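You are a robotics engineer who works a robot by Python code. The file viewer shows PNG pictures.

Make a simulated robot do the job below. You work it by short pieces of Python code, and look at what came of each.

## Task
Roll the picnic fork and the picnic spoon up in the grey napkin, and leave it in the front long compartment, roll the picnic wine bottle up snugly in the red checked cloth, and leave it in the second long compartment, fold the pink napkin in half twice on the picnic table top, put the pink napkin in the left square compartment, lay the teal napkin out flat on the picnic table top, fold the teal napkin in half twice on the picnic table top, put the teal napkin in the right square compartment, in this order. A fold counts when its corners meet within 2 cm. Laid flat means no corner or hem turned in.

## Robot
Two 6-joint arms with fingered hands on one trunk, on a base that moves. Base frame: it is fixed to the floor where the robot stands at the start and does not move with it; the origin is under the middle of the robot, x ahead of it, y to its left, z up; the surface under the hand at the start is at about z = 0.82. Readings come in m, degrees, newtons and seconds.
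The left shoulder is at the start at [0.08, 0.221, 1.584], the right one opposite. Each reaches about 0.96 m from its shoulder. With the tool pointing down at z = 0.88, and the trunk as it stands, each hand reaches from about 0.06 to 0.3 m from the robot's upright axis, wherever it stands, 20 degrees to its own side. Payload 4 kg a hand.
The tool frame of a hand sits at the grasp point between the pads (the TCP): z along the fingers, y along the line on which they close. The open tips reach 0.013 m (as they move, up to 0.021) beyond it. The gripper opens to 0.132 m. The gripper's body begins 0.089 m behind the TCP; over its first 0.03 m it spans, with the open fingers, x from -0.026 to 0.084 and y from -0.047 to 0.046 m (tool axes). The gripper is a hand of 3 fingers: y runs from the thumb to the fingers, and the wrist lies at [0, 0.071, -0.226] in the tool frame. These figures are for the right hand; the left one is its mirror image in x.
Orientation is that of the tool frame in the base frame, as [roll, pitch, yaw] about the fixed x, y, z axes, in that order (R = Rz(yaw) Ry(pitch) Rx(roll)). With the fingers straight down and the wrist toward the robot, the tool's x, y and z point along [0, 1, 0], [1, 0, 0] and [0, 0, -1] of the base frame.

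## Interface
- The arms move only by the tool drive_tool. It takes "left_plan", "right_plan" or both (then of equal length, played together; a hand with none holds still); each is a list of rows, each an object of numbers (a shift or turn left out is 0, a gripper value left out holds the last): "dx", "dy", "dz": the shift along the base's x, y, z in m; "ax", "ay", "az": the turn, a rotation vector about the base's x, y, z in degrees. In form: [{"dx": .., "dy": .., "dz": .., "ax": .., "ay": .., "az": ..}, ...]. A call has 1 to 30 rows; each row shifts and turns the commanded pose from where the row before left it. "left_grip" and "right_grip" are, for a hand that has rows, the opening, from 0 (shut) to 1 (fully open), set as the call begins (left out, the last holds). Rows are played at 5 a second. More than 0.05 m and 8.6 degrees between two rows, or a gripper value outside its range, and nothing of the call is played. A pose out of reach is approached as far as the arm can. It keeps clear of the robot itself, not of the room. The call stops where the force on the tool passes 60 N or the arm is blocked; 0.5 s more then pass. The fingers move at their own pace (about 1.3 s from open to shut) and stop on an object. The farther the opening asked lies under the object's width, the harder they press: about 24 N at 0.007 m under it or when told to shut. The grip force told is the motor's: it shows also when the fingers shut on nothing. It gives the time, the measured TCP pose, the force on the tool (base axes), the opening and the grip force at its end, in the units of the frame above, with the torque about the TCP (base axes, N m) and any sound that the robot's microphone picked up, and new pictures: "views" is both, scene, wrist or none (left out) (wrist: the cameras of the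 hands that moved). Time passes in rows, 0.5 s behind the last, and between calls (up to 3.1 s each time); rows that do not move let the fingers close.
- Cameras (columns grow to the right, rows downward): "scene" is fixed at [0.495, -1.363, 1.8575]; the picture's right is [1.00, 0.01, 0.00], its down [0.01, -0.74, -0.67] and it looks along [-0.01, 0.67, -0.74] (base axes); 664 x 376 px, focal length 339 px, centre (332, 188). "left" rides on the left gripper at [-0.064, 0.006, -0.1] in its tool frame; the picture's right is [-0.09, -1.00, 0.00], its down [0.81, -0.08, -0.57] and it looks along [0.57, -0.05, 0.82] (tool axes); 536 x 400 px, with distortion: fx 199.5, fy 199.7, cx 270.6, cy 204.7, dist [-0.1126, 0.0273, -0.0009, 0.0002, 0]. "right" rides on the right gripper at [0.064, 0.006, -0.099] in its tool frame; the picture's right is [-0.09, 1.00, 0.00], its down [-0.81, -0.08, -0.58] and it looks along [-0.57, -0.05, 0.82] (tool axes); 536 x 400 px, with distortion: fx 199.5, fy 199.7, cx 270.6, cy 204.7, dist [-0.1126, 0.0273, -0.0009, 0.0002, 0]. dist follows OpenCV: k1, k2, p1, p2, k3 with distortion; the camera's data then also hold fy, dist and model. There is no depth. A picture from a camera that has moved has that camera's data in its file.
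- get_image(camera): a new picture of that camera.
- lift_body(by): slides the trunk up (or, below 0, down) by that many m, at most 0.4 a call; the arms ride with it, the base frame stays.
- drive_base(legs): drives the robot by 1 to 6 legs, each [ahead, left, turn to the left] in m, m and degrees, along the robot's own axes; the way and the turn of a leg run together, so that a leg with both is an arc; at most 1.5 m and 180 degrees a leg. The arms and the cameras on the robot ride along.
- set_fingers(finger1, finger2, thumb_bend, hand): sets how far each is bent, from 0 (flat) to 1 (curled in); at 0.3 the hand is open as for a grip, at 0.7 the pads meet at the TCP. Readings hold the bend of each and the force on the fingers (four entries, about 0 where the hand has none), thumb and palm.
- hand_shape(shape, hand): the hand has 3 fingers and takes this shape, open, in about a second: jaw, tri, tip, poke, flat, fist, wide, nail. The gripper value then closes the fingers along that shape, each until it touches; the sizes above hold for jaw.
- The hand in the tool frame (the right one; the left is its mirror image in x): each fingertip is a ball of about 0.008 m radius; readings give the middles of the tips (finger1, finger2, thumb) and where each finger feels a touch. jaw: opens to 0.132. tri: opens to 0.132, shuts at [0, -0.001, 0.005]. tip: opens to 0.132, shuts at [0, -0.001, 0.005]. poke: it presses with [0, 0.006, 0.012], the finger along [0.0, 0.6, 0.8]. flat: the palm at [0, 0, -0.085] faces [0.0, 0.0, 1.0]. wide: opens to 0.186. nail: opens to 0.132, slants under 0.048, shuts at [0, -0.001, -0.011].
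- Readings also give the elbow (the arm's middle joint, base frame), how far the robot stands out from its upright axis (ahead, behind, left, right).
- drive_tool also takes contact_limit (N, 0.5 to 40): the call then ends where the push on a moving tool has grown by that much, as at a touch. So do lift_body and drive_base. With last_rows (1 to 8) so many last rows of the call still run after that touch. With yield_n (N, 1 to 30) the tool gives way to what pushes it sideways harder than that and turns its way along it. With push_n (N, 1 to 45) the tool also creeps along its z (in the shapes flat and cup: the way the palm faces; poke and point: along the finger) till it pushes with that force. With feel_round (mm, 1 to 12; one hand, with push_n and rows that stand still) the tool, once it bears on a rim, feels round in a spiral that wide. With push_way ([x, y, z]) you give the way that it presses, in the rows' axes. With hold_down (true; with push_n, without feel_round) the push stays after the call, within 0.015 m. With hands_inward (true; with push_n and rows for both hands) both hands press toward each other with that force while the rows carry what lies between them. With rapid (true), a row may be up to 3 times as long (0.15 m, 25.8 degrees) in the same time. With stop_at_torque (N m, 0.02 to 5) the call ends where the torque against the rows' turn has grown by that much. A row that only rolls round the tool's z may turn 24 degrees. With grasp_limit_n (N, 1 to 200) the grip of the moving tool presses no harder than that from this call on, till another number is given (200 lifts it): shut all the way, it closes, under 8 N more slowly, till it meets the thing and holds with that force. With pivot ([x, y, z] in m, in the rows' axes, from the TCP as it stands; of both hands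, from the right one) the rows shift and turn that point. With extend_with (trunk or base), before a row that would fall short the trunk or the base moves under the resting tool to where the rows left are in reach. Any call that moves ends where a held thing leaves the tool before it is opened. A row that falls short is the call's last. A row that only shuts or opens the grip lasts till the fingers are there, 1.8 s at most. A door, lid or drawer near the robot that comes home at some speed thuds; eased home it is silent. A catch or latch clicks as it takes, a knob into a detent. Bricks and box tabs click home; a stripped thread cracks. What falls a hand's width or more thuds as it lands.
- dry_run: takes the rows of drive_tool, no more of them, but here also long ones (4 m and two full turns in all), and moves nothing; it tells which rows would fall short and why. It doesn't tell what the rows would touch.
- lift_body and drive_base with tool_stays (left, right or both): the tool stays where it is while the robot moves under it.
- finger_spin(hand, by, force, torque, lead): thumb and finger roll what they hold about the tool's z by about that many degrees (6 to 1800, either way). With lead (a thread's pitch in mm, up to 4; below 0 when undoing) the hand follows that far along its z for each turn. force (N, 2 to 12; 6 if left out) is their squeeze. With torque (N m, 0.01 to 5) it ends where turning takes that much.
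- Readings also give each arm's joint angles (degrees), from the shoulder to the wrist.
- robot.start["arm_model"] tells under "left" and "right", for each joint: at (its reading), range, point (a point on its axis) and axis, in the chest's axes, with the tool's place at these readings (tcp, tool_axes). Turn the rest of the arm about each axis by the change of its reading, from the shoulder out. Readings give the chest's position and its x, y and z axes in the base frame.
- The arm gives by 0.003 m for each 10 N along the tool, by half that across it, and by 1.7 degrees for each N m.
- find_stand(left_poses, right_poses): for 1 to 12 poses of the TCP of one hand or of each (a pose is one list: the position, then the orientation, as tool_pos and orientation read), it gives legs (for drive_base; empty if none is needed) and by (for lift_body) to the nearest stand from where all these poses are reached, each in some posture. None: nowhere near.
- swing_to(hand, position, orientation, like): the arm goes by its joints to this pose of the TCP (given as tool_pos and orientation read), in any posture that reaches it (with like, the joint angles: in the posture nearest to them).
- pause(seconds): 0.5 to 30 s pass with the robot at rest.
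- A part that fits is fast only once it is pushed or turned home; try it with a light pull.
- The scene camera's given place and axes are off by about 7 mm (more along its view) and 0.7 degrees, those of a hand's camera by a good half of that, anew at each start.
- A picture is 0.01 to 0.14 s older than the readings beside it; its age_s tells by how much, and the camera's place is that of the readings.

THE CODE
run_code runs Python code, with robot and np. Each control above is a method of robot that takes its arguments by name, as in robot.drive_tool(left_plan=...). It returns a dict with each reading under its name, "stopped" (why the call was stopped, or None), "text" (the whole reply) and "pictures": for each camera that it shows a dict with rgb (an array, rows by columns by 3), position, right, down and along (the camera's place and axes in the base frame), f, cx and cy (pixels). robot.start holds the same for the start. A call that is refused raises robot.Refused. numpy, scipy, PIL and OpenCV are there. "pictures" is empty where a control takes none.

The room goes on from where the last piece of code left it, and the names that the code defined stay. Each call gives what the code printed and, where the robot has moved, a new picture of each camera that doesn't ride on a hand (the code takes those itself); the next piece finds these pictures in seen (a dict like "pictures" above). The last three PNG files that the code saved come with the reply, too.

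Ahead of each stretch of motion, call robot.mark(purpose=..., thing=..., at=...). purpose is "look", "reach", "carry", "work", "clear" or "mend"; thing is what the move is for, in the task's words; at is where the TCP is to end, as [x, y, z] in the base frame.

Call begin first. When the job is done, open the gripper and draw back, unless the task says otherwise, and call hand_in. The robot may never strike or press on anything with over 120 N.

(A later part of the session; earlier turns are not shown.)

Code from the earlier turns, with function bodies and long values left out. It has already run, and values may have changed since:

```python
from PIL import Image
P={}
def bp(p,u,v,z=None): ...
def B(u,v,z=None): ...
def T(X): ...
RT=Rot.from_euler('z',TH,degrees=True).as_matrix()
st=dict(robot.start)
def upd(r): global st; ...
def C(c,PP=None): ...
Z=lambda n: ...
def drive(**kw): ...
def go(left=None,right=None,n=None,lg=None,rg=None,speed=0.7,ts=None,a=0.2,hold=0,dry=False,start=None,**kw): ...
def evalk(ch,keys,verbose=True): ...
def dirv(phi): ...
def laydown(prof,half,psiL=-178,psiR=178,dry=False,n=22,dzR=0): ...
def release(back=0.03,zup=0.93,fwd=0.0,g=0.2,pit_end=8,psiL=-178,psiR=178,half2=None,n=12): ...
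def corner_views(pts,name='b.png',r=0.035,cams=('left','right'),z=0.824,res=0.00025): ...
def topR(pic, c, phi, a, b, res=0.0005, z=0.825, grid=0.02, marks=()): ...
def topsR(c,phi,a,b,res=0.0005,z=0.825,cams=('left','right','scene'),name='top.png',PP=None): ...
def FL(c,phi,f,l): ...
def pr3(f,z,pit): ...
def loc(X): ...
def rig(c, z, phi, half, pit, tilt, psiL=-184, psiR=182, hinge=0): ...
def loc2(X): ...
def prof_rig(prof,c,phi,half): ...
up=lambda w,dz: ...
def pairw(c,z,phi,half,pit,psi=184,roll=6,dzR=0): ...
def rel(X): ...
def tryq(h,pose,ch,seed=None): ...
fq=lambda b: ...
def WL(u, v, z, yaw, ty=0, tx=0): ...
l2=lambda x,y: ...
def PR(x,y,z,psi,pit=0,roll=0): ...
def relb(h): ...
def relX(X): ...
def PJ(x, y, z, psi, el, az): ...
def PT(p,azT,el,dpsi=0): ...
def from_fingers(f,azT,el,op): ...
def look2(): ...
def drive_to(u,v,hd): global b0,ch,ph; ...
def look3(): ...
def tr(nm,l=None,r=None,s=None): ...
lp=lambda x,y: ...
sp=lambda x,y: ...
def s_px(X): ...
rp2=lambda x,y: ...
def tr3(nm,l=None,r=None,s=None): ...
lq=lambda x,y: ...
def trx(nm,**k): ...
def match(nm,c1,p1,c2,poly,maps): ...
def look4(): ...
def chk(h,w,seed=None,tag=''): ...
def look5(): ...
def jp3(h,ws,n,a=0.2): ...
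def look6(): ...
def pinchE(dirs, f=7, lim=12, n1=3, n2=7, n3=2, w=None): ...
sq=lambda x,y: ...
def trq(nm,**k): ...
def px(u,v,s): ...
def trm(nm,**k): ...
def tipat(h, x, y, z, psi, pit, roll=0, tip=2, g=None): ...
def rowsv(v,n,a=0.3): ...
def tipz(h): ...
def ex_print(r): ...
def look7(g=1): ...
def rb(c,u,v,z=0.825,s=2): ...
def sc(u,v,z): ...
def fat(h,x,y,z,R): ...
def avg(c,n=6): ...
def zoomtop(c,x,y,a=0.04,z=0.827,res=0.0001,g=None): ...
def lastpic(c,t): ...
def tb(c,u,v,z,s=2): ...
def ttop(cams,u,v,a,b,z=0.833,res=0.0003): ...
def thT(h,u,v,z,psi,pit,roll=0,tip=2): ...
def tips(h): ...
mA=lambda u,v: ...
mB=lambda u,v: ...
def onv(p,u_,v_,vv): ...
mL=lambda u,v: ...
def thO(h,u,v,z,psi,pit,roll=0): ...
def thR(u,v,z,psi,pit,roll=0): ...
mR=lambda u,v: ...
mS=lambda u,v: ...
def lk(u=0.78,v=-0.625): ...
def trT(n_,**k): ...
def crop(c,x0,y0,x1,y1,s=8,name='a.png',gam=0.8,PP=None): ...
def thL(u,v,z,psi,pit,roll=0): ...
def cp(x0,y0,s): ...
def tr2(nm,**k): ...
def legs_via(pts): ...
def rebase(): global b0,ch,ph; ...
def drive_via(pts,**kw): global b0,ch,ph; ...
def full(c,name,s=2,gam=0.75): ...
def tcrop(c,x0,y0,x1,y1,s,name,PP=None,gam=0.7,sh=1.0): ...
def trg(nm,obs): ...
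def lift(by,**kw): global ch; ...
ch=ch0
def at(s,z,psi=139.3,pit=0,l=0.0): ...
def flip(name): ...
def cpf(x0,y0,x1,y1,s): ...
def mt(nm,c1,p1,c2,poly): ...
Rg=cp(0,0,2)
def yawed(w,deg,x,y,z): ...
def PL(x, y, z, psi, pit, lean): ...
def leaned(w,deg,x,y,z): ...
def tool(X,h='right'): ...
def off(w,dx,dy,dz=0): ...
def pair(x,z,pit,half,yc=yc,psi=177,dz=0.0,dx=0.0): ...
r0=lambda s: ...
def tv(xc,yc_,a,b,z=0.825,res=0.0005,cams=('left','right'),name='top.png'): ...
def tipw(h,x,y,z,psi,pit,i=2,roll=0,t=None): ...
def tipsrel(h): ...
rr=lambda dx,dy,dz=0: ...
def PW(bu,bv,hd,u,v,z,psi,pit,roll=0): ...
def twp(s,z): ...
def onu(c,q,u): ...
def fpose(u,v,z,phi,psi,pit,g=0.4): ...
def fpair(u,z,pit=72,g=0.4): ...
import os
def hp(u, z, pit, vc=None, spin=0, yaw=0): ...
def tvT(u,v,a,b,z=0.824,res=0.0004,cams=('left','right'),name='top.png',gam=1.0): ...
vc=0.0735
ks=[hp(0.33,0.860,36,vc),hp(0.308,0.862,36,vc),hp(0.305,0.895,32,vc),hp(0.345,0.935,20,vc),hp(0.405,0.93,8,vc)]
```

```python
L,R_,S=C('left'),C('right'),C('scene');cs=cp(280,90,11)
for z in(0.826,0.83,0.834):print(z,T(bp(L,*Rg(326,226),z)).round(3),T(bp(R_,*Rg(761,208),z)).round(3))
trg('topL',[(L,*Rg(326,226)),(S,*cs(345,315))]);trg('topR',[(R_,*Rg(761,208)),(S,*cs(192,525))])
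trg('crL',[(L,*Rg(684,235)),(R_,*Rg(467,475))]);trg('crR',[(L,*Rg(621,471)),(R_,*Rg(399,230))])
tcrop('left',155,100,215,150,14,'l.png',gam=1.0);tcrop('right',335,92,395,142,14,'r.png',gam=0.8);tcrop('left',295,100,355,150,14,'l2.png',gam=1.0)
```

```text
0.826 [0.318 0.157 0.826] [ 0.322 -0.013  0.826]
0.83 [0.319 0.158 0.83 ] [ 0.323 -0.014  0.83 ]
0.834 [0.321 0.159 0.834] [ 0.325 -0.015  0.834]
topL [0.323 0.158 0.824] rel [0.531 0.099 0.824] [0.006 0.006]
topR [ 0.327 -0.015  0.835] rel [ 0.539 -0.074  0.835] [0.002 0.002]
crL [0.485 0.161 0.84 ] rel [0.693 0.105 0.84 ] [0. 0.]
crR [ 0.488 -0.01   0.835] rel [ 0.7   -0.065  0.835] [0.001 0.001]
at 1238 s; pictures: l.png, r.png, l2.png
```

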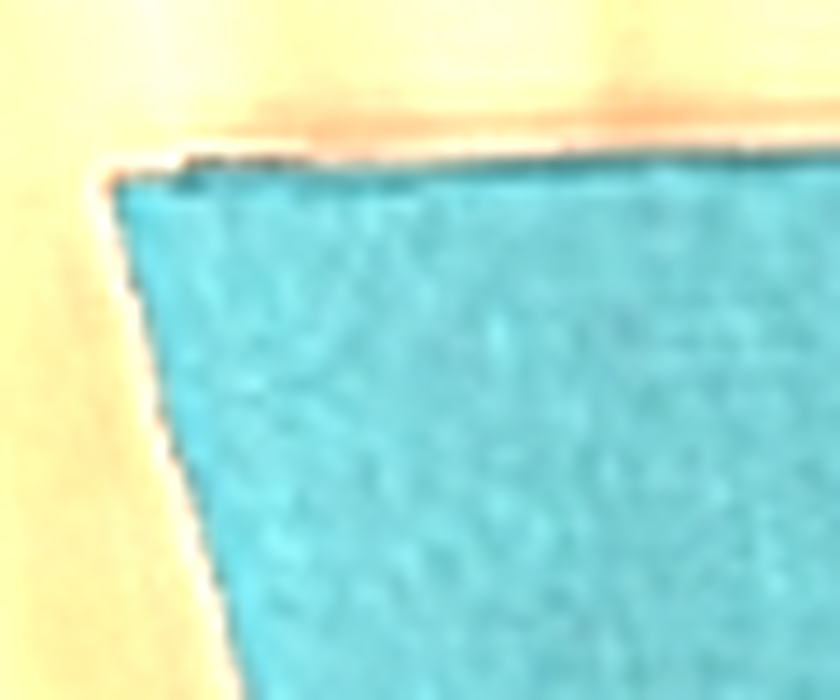

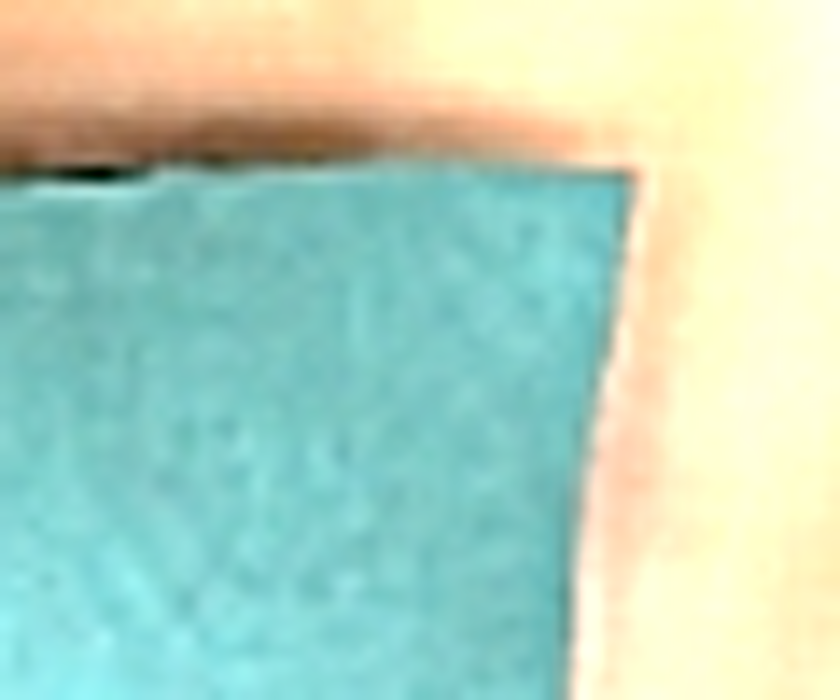

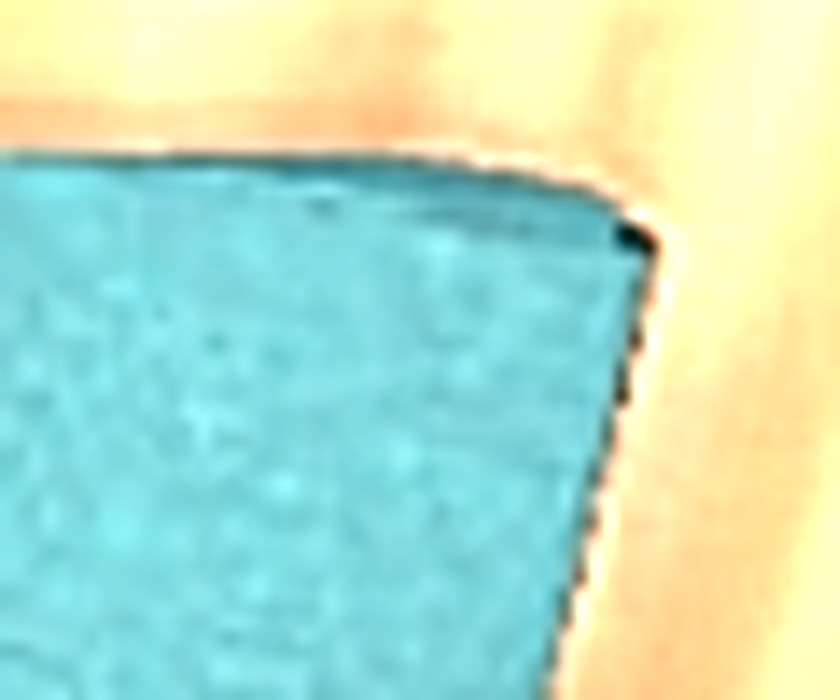

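```python
vc=0.0725
ks=[hp(0.416,0.87,1,vc),hp(0.418,0.843,0,vc)]
robot.mark(purpose='reach',thing='teal napkin',at=ks[-1][0][0].tolist())
go([k[0] for k in ks],[k[1] for k in ks],n=7,lg=0.47,rg=0.47)
drive(left_plan=Z(2),right_plan=Z(2),push_n=4.5)
print(tips('left'),tips('right'),st['left_force'],st['right_force'])
for c in('left','right'):avg(c,3)
full('left','l.png',2);full('right','r.png',2)
```

```text
[array([0.38 , 0.146, 0.836]), array([0.379, 0.122, 0.838]), array([0.457, 0.132, 0.838])] [array([ 0.383, -0.001,  0.831]), array([0.382, 0.022, 0.834]), array([0.46 , 0.012, 0.833])] [-0.3, -0.5, -0.3] [0.2, 0.6, 0.9]
at 1241 s; pictures: scene, l.png, r.png
```

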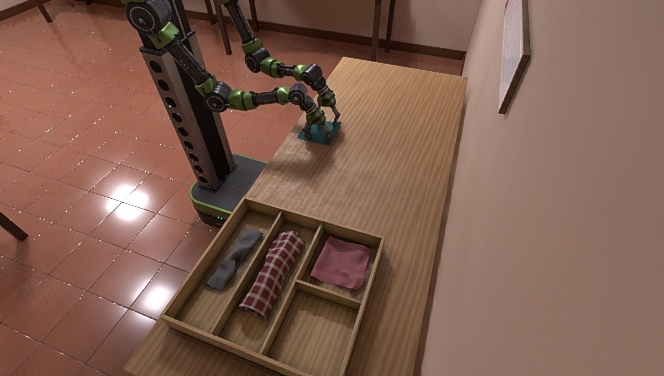

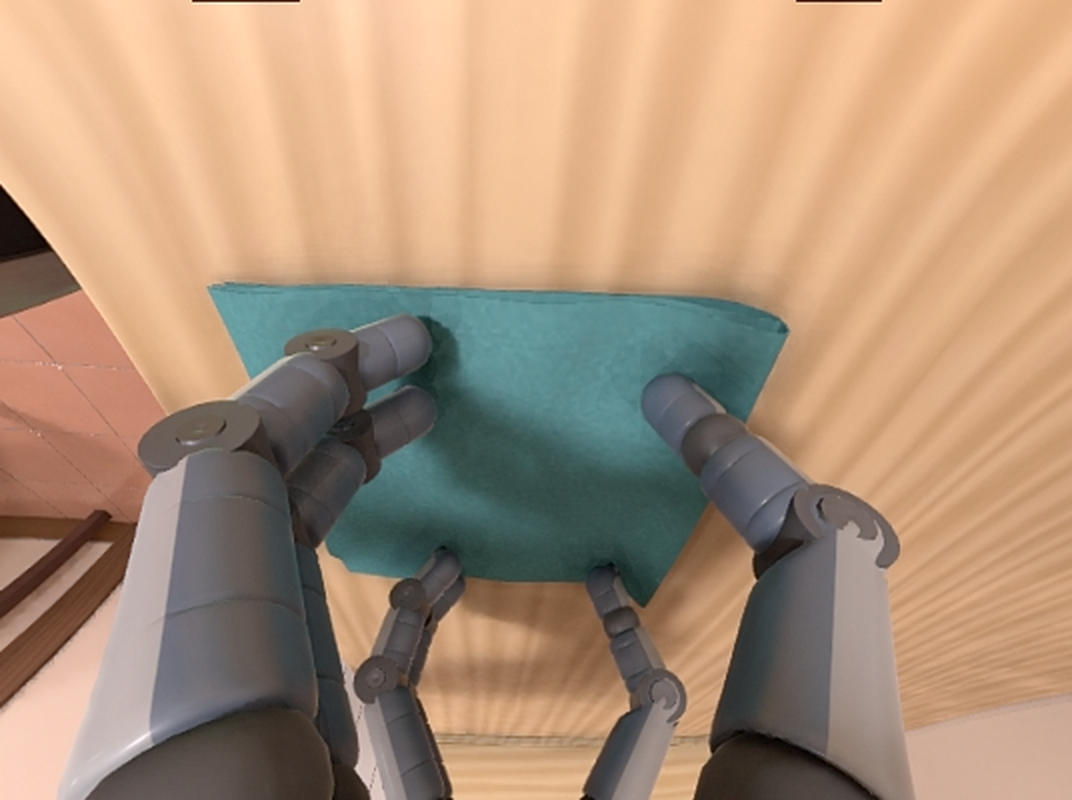

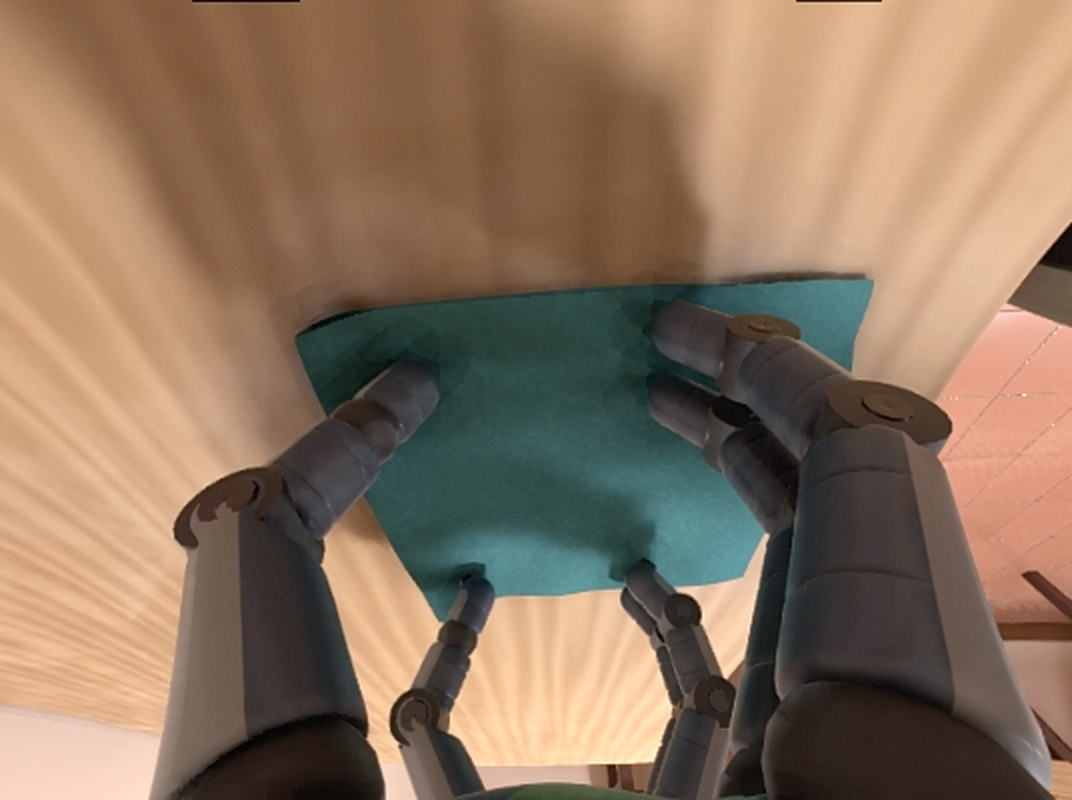

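```python
robot.mark(purpose='work',thing='teal napkin',at=hp(0.329,0.835,0,vc)[0][0].tolist())
drive(left_plan=Z(5),right_plan=Z(5),push_n=4.5)
print(tips('left'),tips('right'),st['left_force'],st['right_force'])
if min(st['left_force'][2],st['right_force'][2])>2.5:
    v=RT@np.array([-0.089,0,0])
    drive(left_plan=rowsv(v,11),right_plan=rowsv(v,11),push_n=4.5)
    print(tips('left'),tips('right'),st['left_force'],st['right_force'])
for c in('left','right','scene'):avg(c,4)
full('left','l.png',2);full('right','r.png',2);crop('scene',265,90,345,160,11,'s.png')
```

```text
[array([0.38 , 0.145, 0.831]), array([0.379, 0.122, 0.833]), array([0.457, 0.132, 0.833])] [array([ 0.381, -0.002,  0.83 ]), array([0.381, 0.022, 0.833]), array([0.459, 0.012, 0.831])] [0.2, -0.1, 4.8] [-1.1, -0.3, 6.0]
[array([0.293, 0.145, 0.831]), array([0.292, 0.122, 0.833]), array([0.37 , 0.132, 0.833])] [array([ 0.293, -0.003,  0.831]), array([0.294, 0.02 , 0.833]), array([0.372, 0.01 , 0.832])] [2.1, -1.3, 5.8] [1.3, 0.0, 5.6]
at 1245 s; pictures: scene, l.png, r.png, s.png
```

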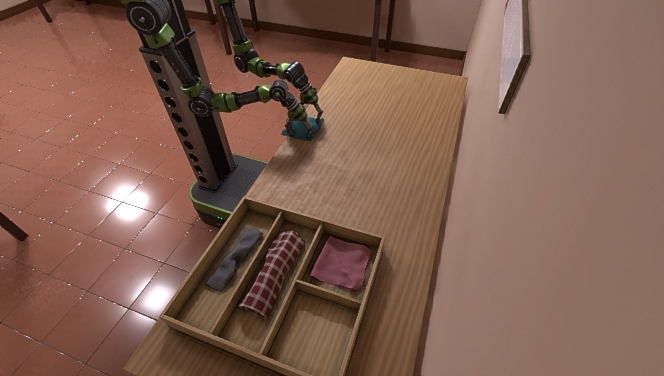

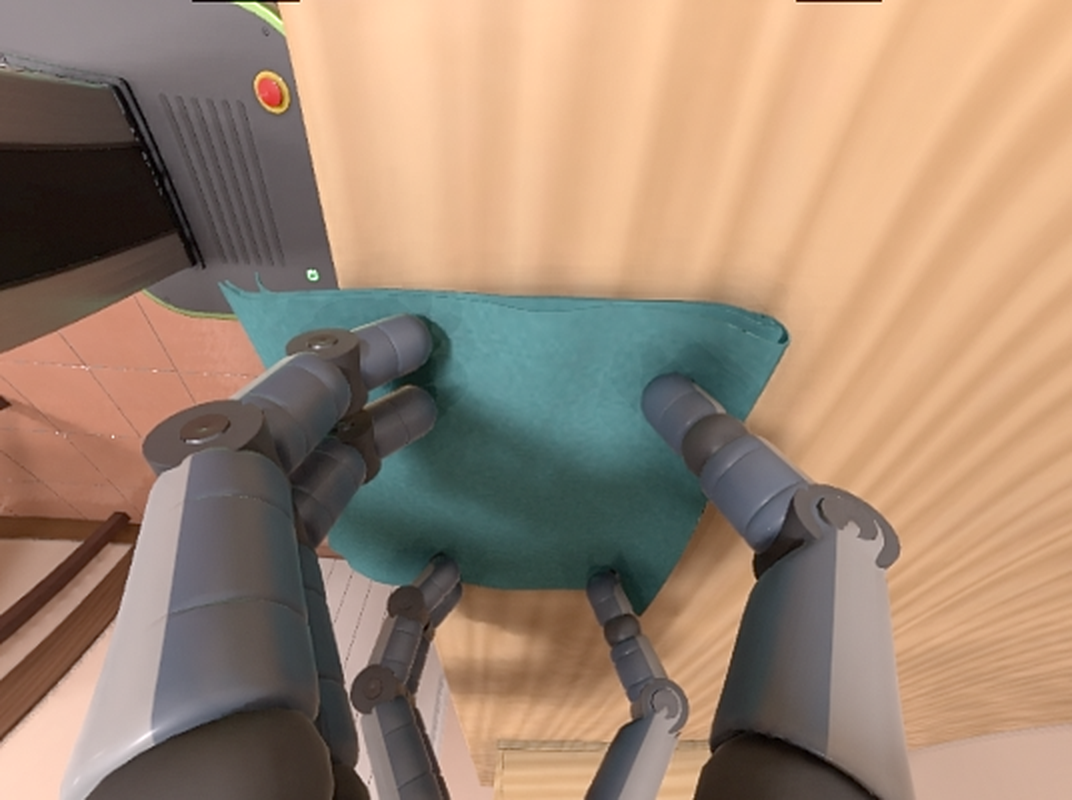

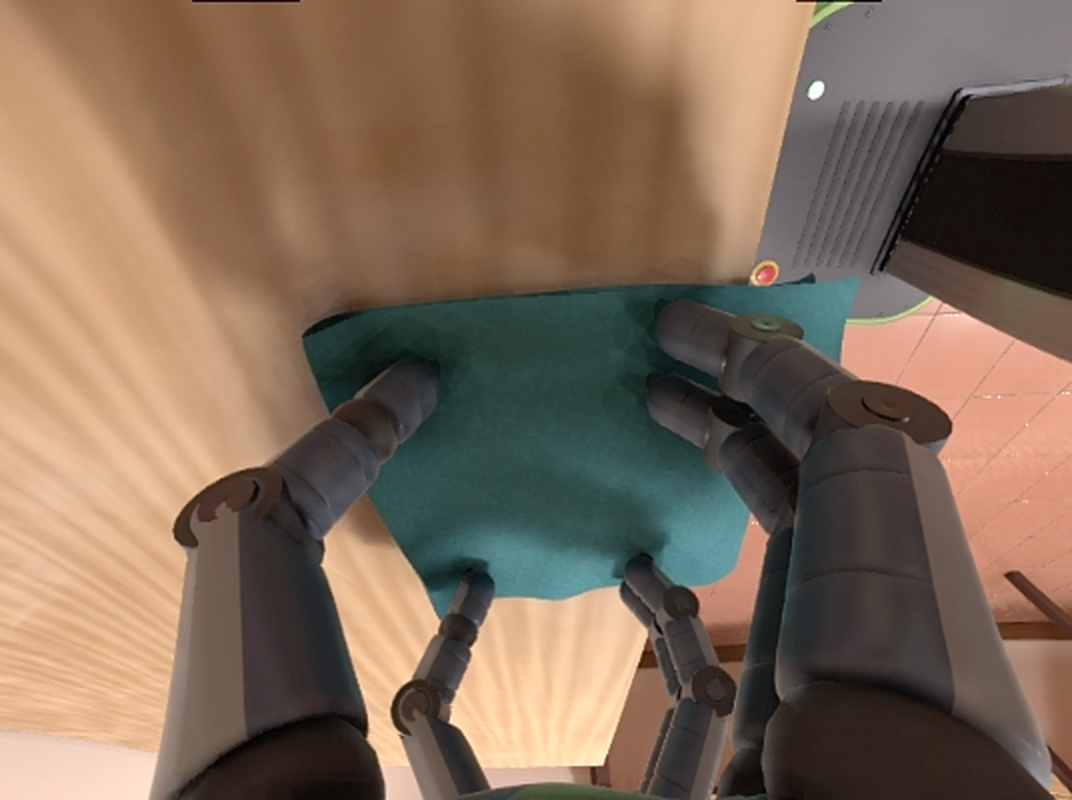

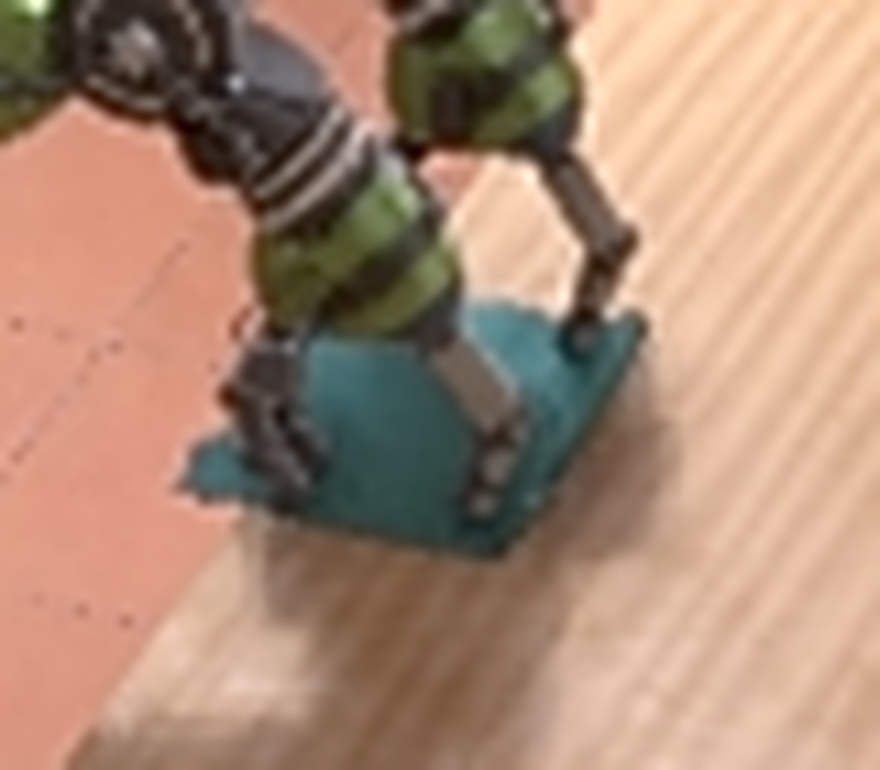

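```python
vL,vR=0.136,0.013
def mixp(u,z,pit,g=0.4):
    # pose by fingertip, orientation of the rigid two-hand frame
    out=[]
    for (p,R),v in zip(hp(u,z,pit,vc),(vL,vR)):
        out.append((B(u,v,z)-R@np.array([0,0.008+0.066*g,0.005]),R))
    return tuple(out)
ks=[mixp(0.29,0.87,6),mixp(0.235,0.878,32),mixp(0.195,0.825,58),fpair(0.205,0.782,70),fpair(0.235,0.773)]
evalk(ch,ks)
robot.mark(purpose='reach',thing='teal napkin',at=ks[-1][0][0].tolist())
go([k[0] for k in ks],[k[1] for k in ks],n=20,dry=True)
try: go([k[0] for k in ks],[k[1] for k in ks],n=20)
except RuntimeError as e: print(e)
print(tips('left'),tips('right'),st['left_force'],st['right_force'])
for c in('left','right'):avg(c,6)
full('left','l.png',2);full('right','r.png',2)
```

```text
[-20, 2, 109, -13, -67, -158] [-23, 3, 108, -13, -66, -158] hh 0.041
     [-33, -20, 123, -44, -43, -131] [-35, -18, 121, -44, -42, -132] hh 0.041
     [-52, -29, 105, -111, -53, -65] [-53, -27, 104, -112, -52, -65] hh 0.041
     [-53, -23, 85, -129, -69, -47] [-54, -22, 84, -130, -67, -47] hh 0.039
     [-46, -19, 79, -136, -67, -40] [-48, -18, 78, -137, -66, -40] hh 0.039
left n 20 ik err 0.0001 margin 12.9 maxdq 13.8 end [ -46.  -20.   80. -136.  -66.  -40.]
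right n 20 ik err 0.0001 margin 12.9 maxdq 13.4 end [ -49.  -17.   78. -136.  -66.  -41.]
every row is in reach
[array([0.233, 0.148, 0.768]), array([0.231, 0.124, 0.769]), array([0.255, 0.135, 0.843])] [array([0.234, 0.002, 0.765]), array([0.231, 0.027, 0.767]), array([0.256, 0.016, 0.841])] [0.1, 0.0, -0.5] [0.2, -0.3, 0.7]
at 1250 s; pictures: scene, l.png, r.png
```

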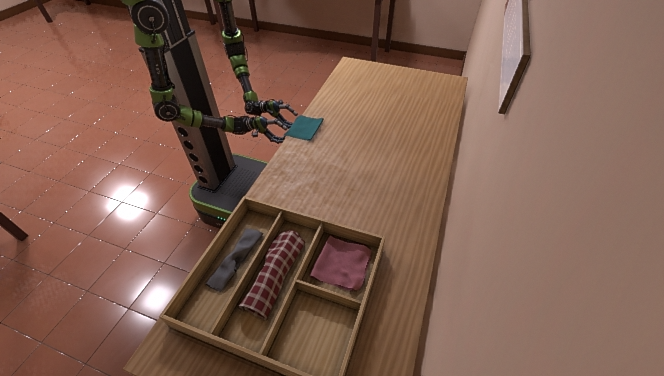

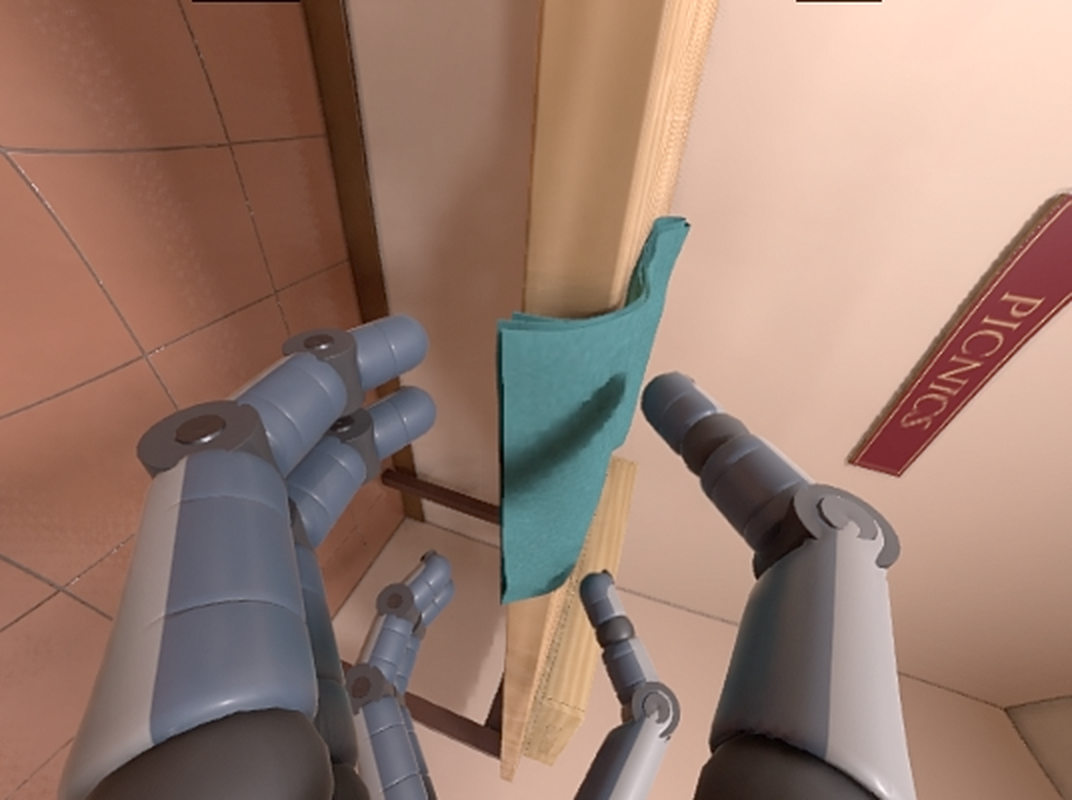

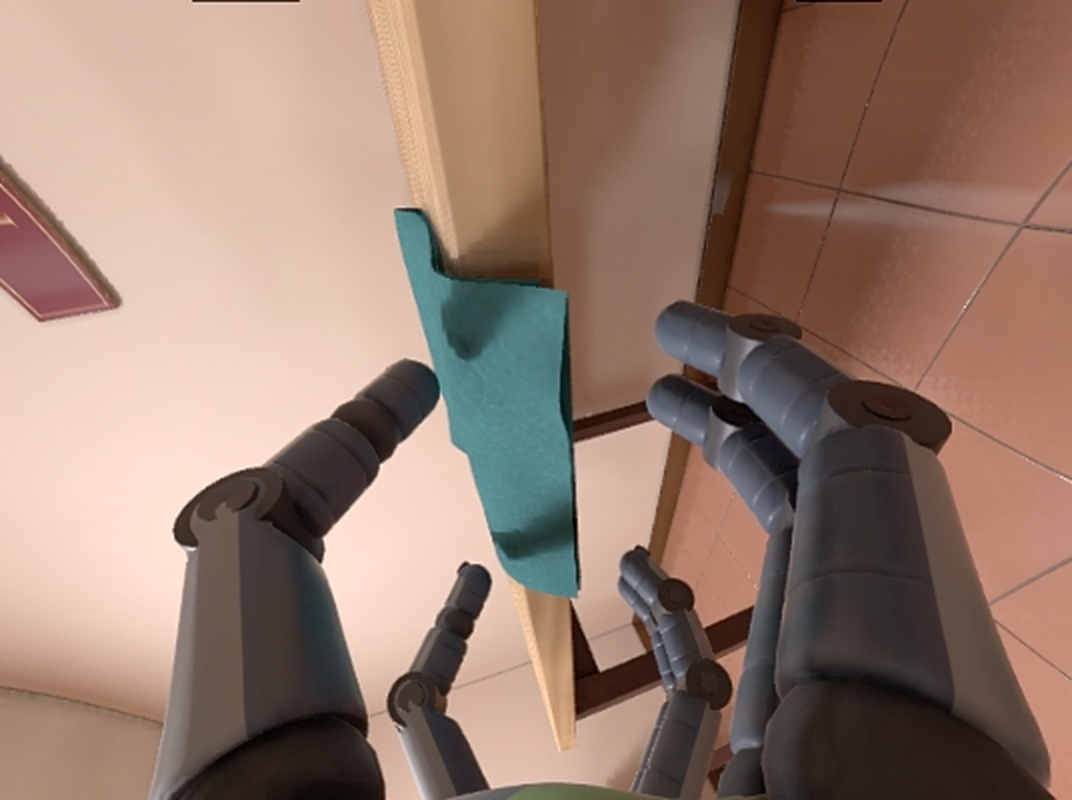

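```python
for c in('left','right'):avg(c,10)
tcrop('left',235,135,335,195,10,'l.png',gam=1.0);tcrop('right',205,120,305,200,10,'r.png',gam=0.7)
tcrop('left',240,270,280,310,12,'l2.png',gam=0.8);tcrop('right',265,270,305,310,12,'r2.png',gam=0.7)
a=Image.open('l2.png');b=Image.open('r2.png');im=Image.new('RGB',(a.width+b.width,a.height));im.paste(a,(0,0));im.paste(b,(a.width,0));im.save('lr.png');os.remove('l2.png');os.remove('r2.png')
```

```text
at 1250 s; pictures: l.png, r.png, lr.png
```

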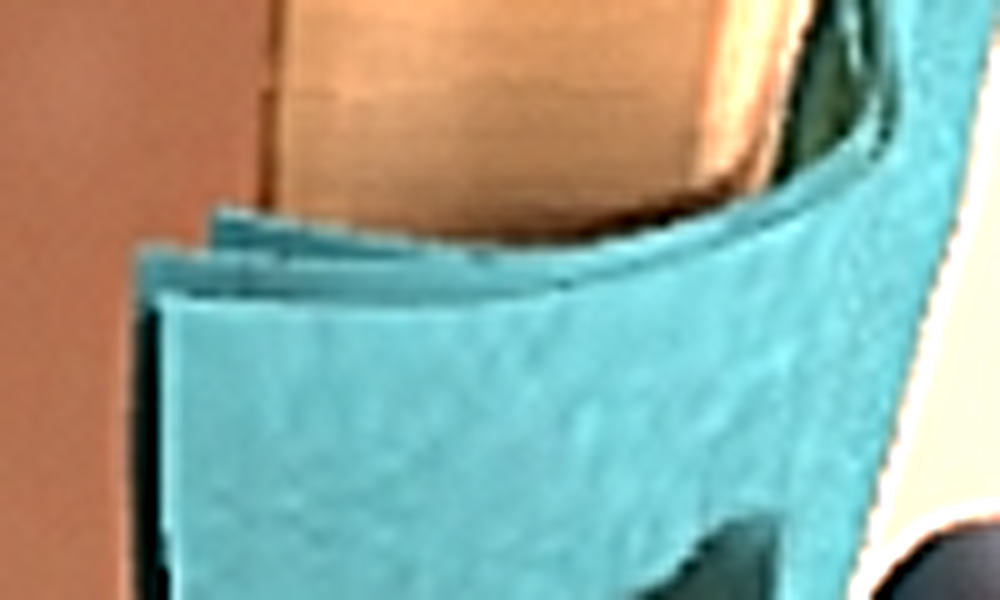

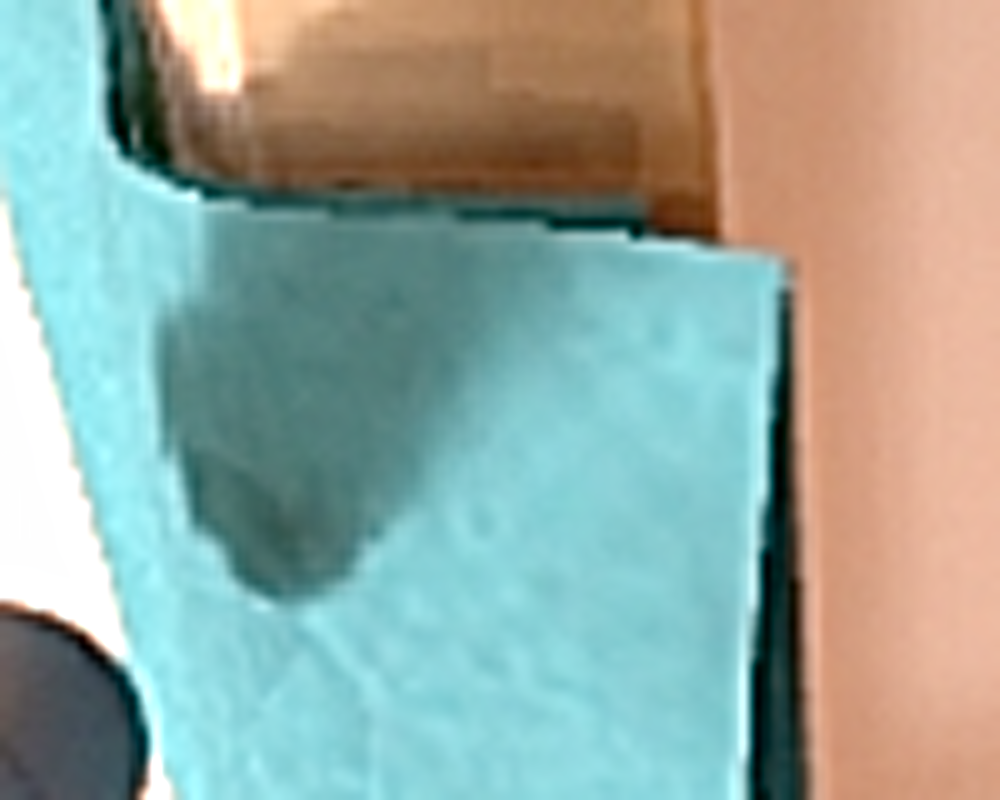

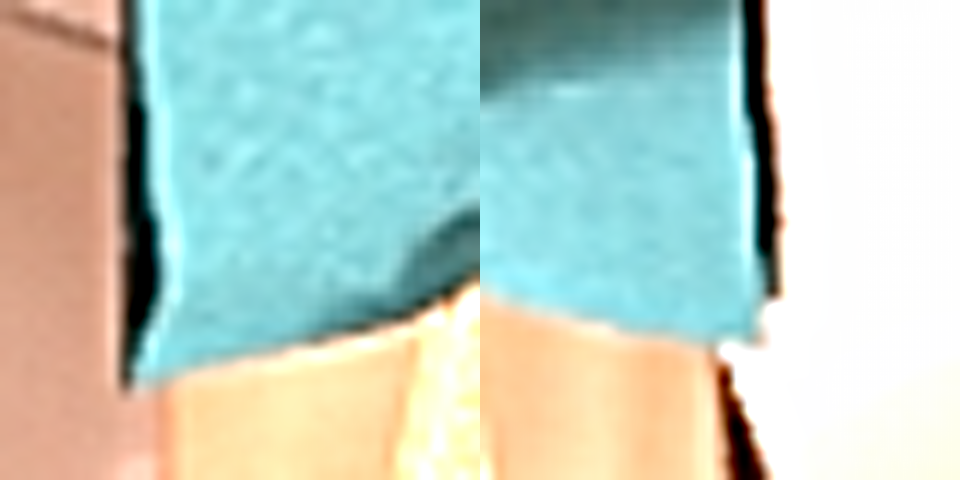

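```python
L,R_=C('left'),C('right');cl=cp(235,135,10);cr=cp(205,120,10);cl2=cp(240,270,12);cr2=cp(265,270,12)
trg('top L',[(L,*cl(160,297)),(R_,*cr2(278,340))]);trg('2nd L',[(L,*cl(137,247)),(R_,*cr2(297,297))]);trg('top R',[(R_,*cr(785,262)),(L,*cl2(130,388))])
print('3rd L',[onu(L,cl(212,207),u) for u in(0.25,0.255,0.26,0.265)])
print('low R',[onu(R_,cr(645,205),u) for u in(0.25,0.255,0.26,0.265)])
print('underside',onu(L,cl(270,100),0.269),onu(R_,cr(715,100),0.269),'top edge',onu(L,cl(700,100),0.269),onu(R_,cr(245,50),0.269))
print(T(np.array(L['position'])),T(np.array(R_['position'])))
```

```text
top L [0.238 0.156 0.796] rel [0.446 0.094 0.796] [0. 0.]
2nd L [0.241 0.157 0.793] rel [0.45  0.095 0.793] [0.001 0.001]
top R [ 0.241 -0.011  0.794] rel [ 0.453 -0.073  0.794] [0.001 0.001]
3rd L [array([0.25 , 0.156, 0.794]), array([0.255, 0.153, 0.792]), array([0.26 , 0.151, 0.79 ]), array([0.265, 0.148, 0.788])]
low R [array([ 0.25 , -0.012,  0.798]), array([ 0.255, -0.01 ,  0.797]), array([ 0.26 , -0.008,  0.795]), array([ 0.265, -0.006,  0.794])]
underside [0.269 0.155 0.791] [ 0.269 -0.01   0.788] top edge [0.269 0.16  0.818] [ 0.269 -0.018  0.817]
[0.151 0.206 0.832] [ 0.147 -0.054  0.828]
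at 1250 s; pictures: none, as the robot has not moved
```

```python
Pa={c:dict(P[c]) for c in('left','right')}
ks=[fpair(0.262,0.7765)]
robot.mark(purpose='reach',thing='teal napkin',at=ks[-1][0][0].tolist())
go([k[0] for k in ks],[k[1] for k in ks],n=5,lg=0.4,rg=0.4)
print(tips('left'),tips('right'),st['left_force'],st['right_force'])
for c in('left','right'):avg(c,10)
tcrop('left',205,145,325,215,9,'l.png',gam=1.0);tcrop('right',225,135,345,215,9,'r.png',gam=0.7)
full('right','rf.png',2)
```

```text
[array([0.264, 0.148, 0.775]), array([0.263, 0.125, 0.775]), array([0.284, 0.135, 0.841])] [array([0.262, 0.001, 0.778]), array([0.26 , 0.024, 0.777]), array([0.282, 0.014, 0.844])] [0.0, -1.2, -0.3] [-0.9, 0.3, 0.2]
at 1251 s; pictures: scene, l.png, r.png, rf.png
```

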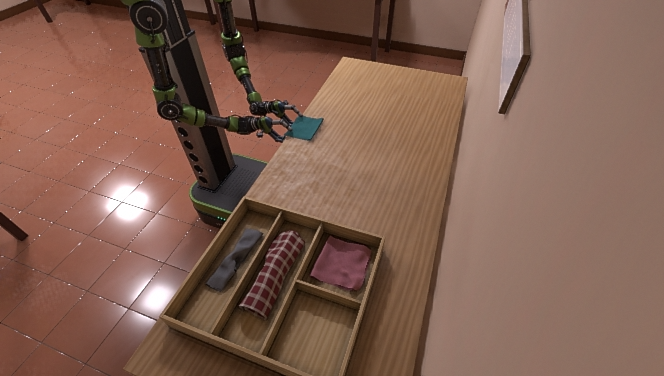

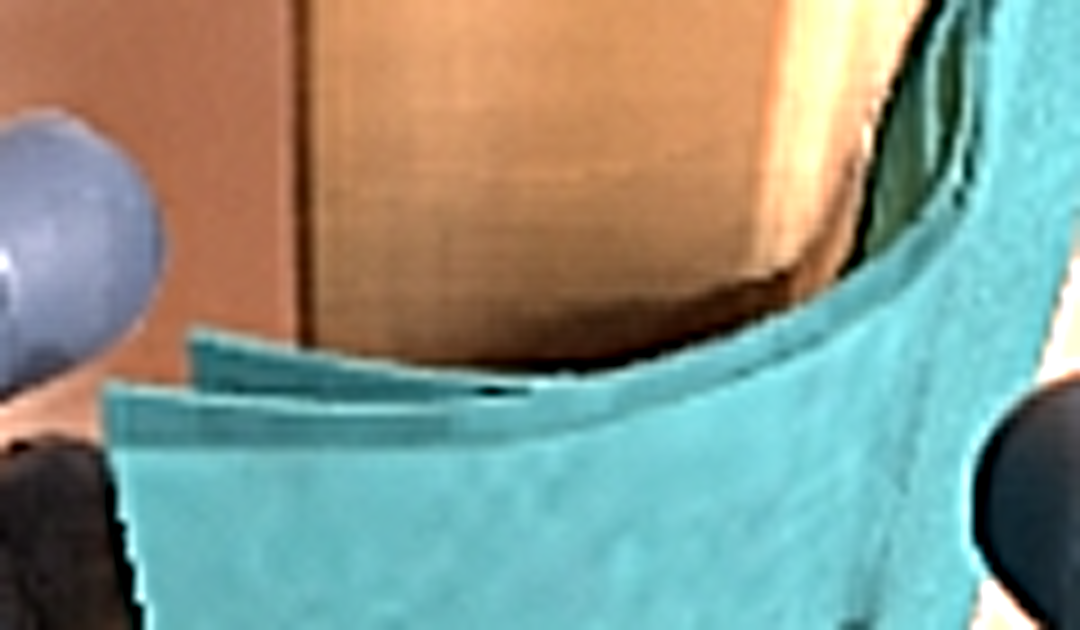

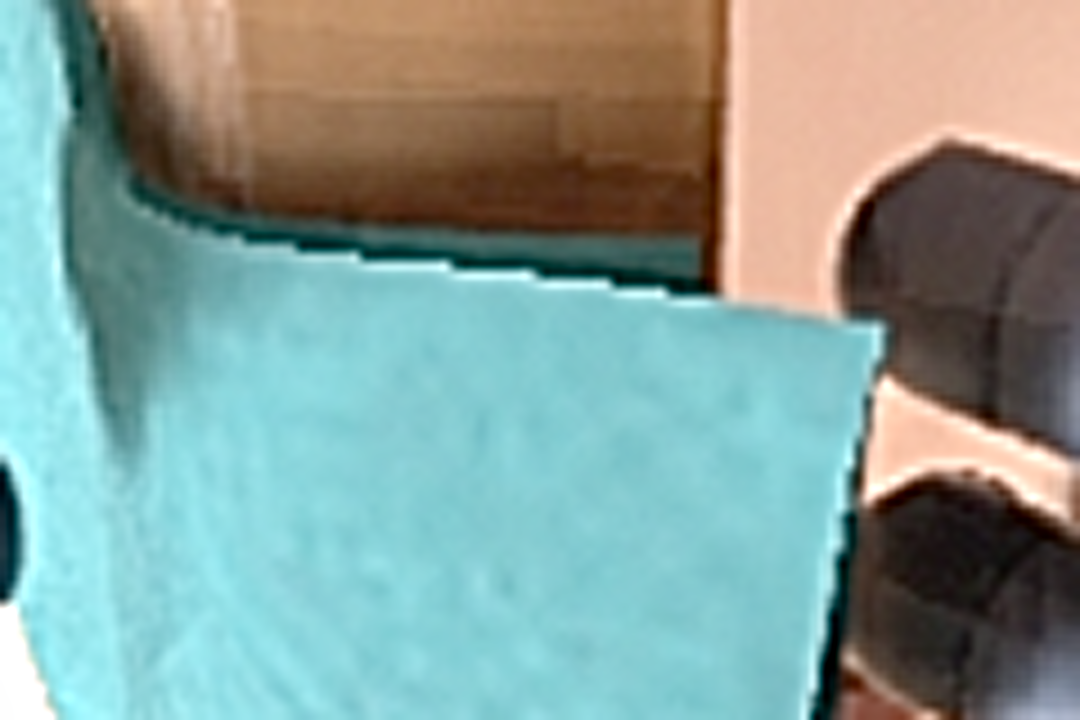

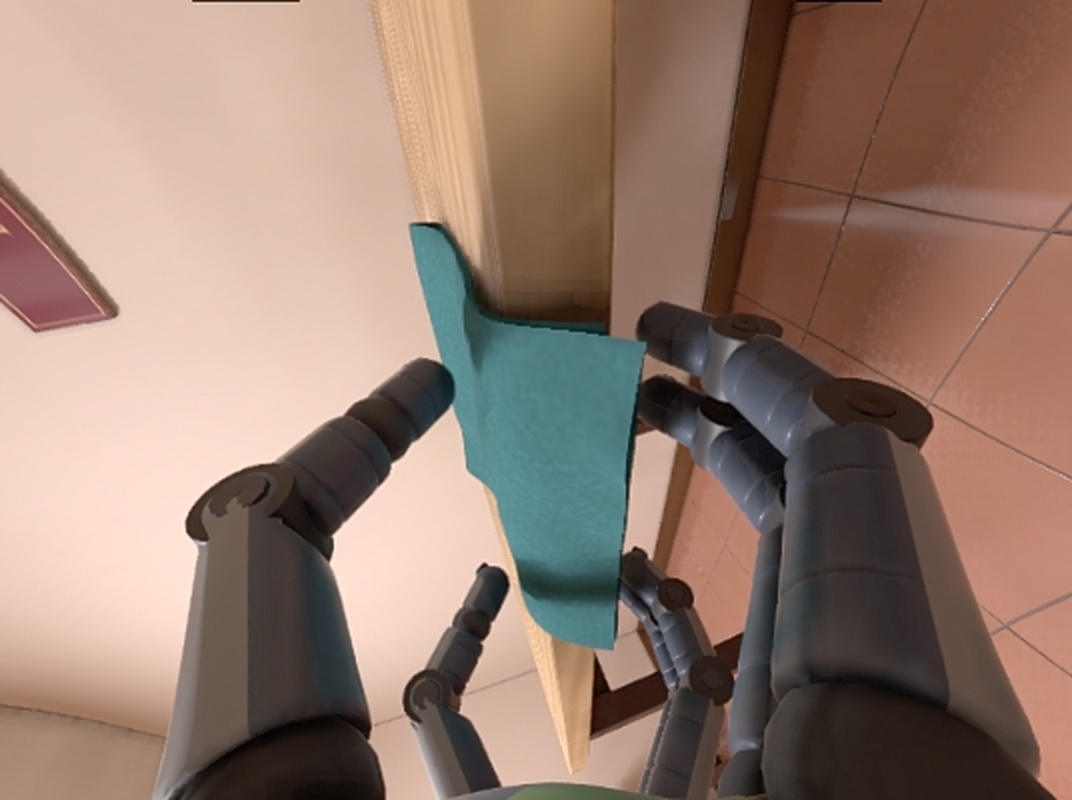

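```python
L0,R0_=C('left',Pa),C('right',Pa);L,R_=C('left'),C('right');dl=cp(205,145,9);dr=cp(225,135,9)
trg('low R',[(R0_,*cr(645,205)),(R_,*dr(700,238))]);trg('top R',[(R0_,*cr(785,262)),(R_,*dr(885,323))])
trg('3rd L',[(L0,*cl(212,207)),(L,*dl(190,330))]);trg('2nd L',[(L0,*cl(137,247)),(L,*dl(103,383))])
print('underside',onu(L,dl(300,150),0.269),onu(R_,dr(725,150),0.269))
trg('underside R',[(R0_,*cr(715,100)),(R_,*dr(722,120))])
```

```text
low R [ 0.249 -0.012  0.799] rel [ 0.461 -0.073  0.799] [0. 0.]
top R [ 0.236 -0.013  0.795] rel [ 0.449 -0.074  0.795] [0. 0.]
3rd L [0.246 0.158 0.795] rel [0.455 0.097 0.795] [0.001 0.001]
2nd L [0.242 0.157 0.792] rel [0.45  0.095 0.792] [0.001 0.001]
underside [0.269 0.157 0.79 ] [ 0.269 -0.006  0.787]
underside R [ 0.265 -0.011  0.789] rel [ 0.477 -0.072  0.789] [0.001 0.001]
at 1251 s; pictures: none, as the robot has not moved
```

```python
def fp2(u,z,g=0.4,dl=-0.0015): return fpose(u+dl,vL,z+0.001,-4,-180,72,g),fpose(u,vR,z,4,180,72,g)
ks=[fp2(0.259,0.782),fp2(0.2585,0.793),fp2(0.256,0.803),fp2(0.254,0.813)]
robot.mark(purpose='reach',thing='teal napkin',at=ks[-1][0][0].tolist())
go([k[0] for k in ks],[k[1] for k in ks],n=10)
print(tips('left'),tips('right'),st['left_force'],st['right_force'])
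for c in('left','right'):avg(c,8)
tcrop('right',250,130,400,335,5,'r.png',gam=0.6,sh=0.6);tcrop('left',150,130,300,335,5,'l.png',gam=0.8,sh=0.6)
```

```text
[array([0.253, 0.149, 0.815]), array([0.251, 0.125, 0.815]), array([0.272, 0.136, 0.881])] [array([0.255, 0.002, 0.812]), array([0.253, 0.025, 0.811]), array([0.274, 0.015, 0.878])] [0.4, 0.0, 0.1] [0.7, 0.4, 0.1]
at 1254 s; pictures: scene, r.png, l.png
```

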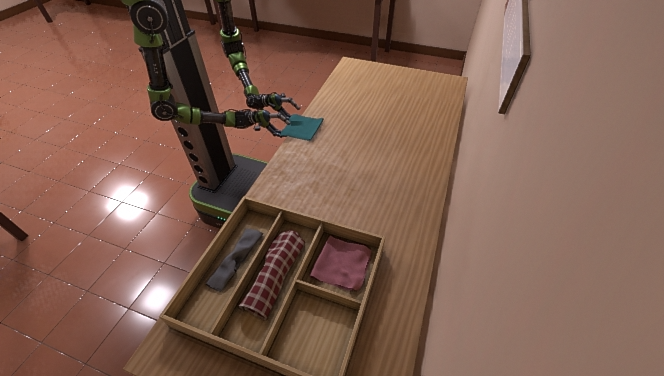

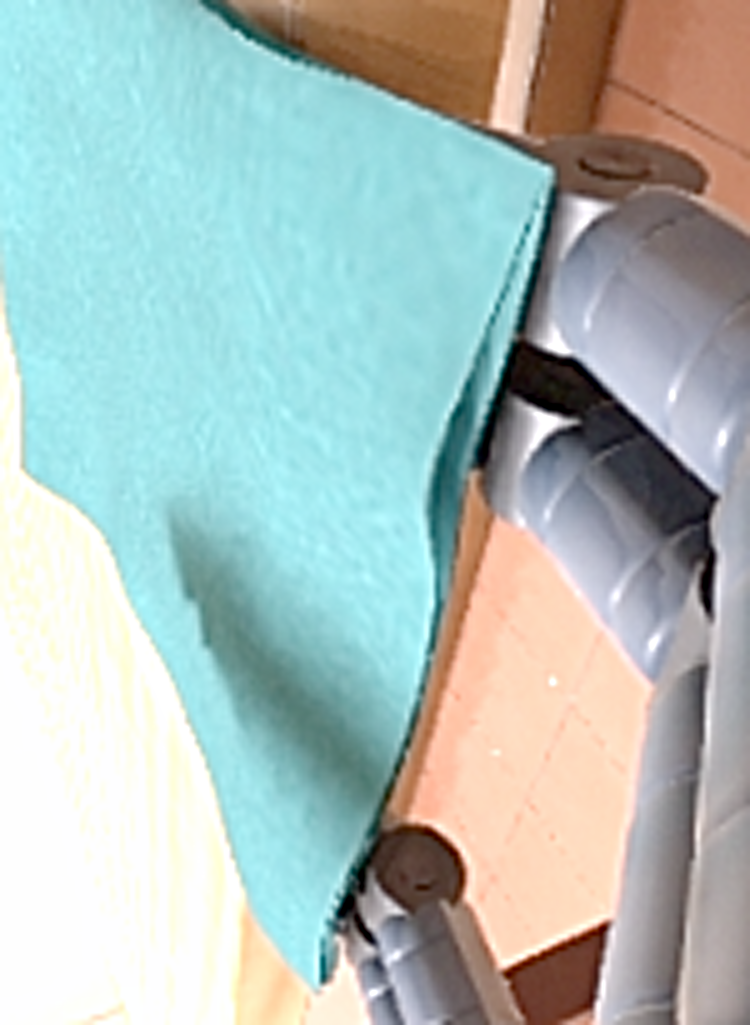

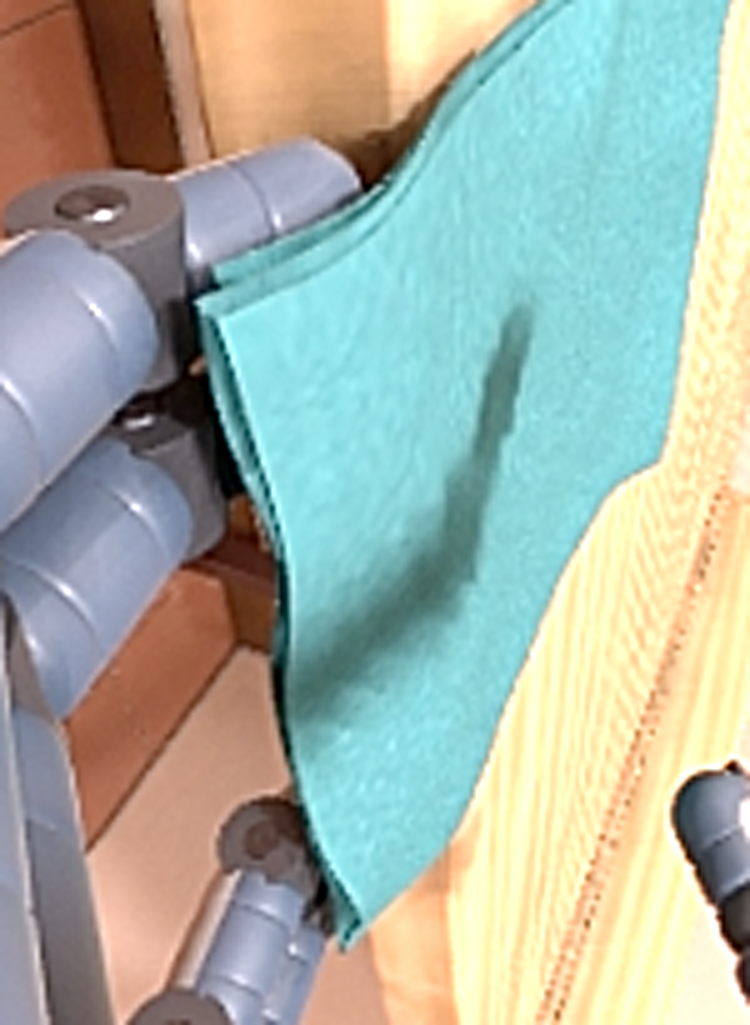

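```python
wl,wr=fp2(0.2625,0.828,0.2,0.0)
robot.mark(purpose='reach',thing='teal napkin',at=wl[0].tolist())
go(wl,wr,n=4,lg=0.2,rg=0.2)
r=drive(left_plan=Z(4),right_plan=Z(4),left_grip=0.0,right_grip=0.0,grasp_limit_n=14)
print(tips('left'),tips('right'))
print({k:v for k,v in st.items() if 'opening' in k or 'grip' in k or k.endswith('_force')})
for c in('left','right'):avg(c,8)
full('left','lf.png',2);full('right','rf.png',2)
tcrop('right',235,150,315,335,6,'r.png',gam=0.6,sh=0.6);tcrop('left',225,150,305,335,6,'l.png',gam=0.6,sh=0.6)
a=Image.open('l.png');b=Image.open('r.png');im=Image.new('RGB',(a.width+b.width,a.height));im.paste(a,(0,0));im.paste(b,(a.width,0));im.save('lr.png');os.remove('l.png');os.remove('r.png')
```

```text
[array([0.268, 0.146, 0.842]), array([0.266, 0.122, 0.843]), array([0.271, 0.134, 0.855])] [array([0.269, 0.002, 0.842]), array([0.269, 0.026, 0.842]), array([0.272, 0.014, 0.859])]
{'left_force': [-0.1, -0.2, -0.4], 'left_opening': 0.0, 'left_grip_force': 14.3, 'right_force': [0.1, -0.6, -0.2], 'right_opening': 0.0004, 'right_grip_force': 14.5}
at 1258 s; pictures: scene, lf.png, rf.png, lr.png
```

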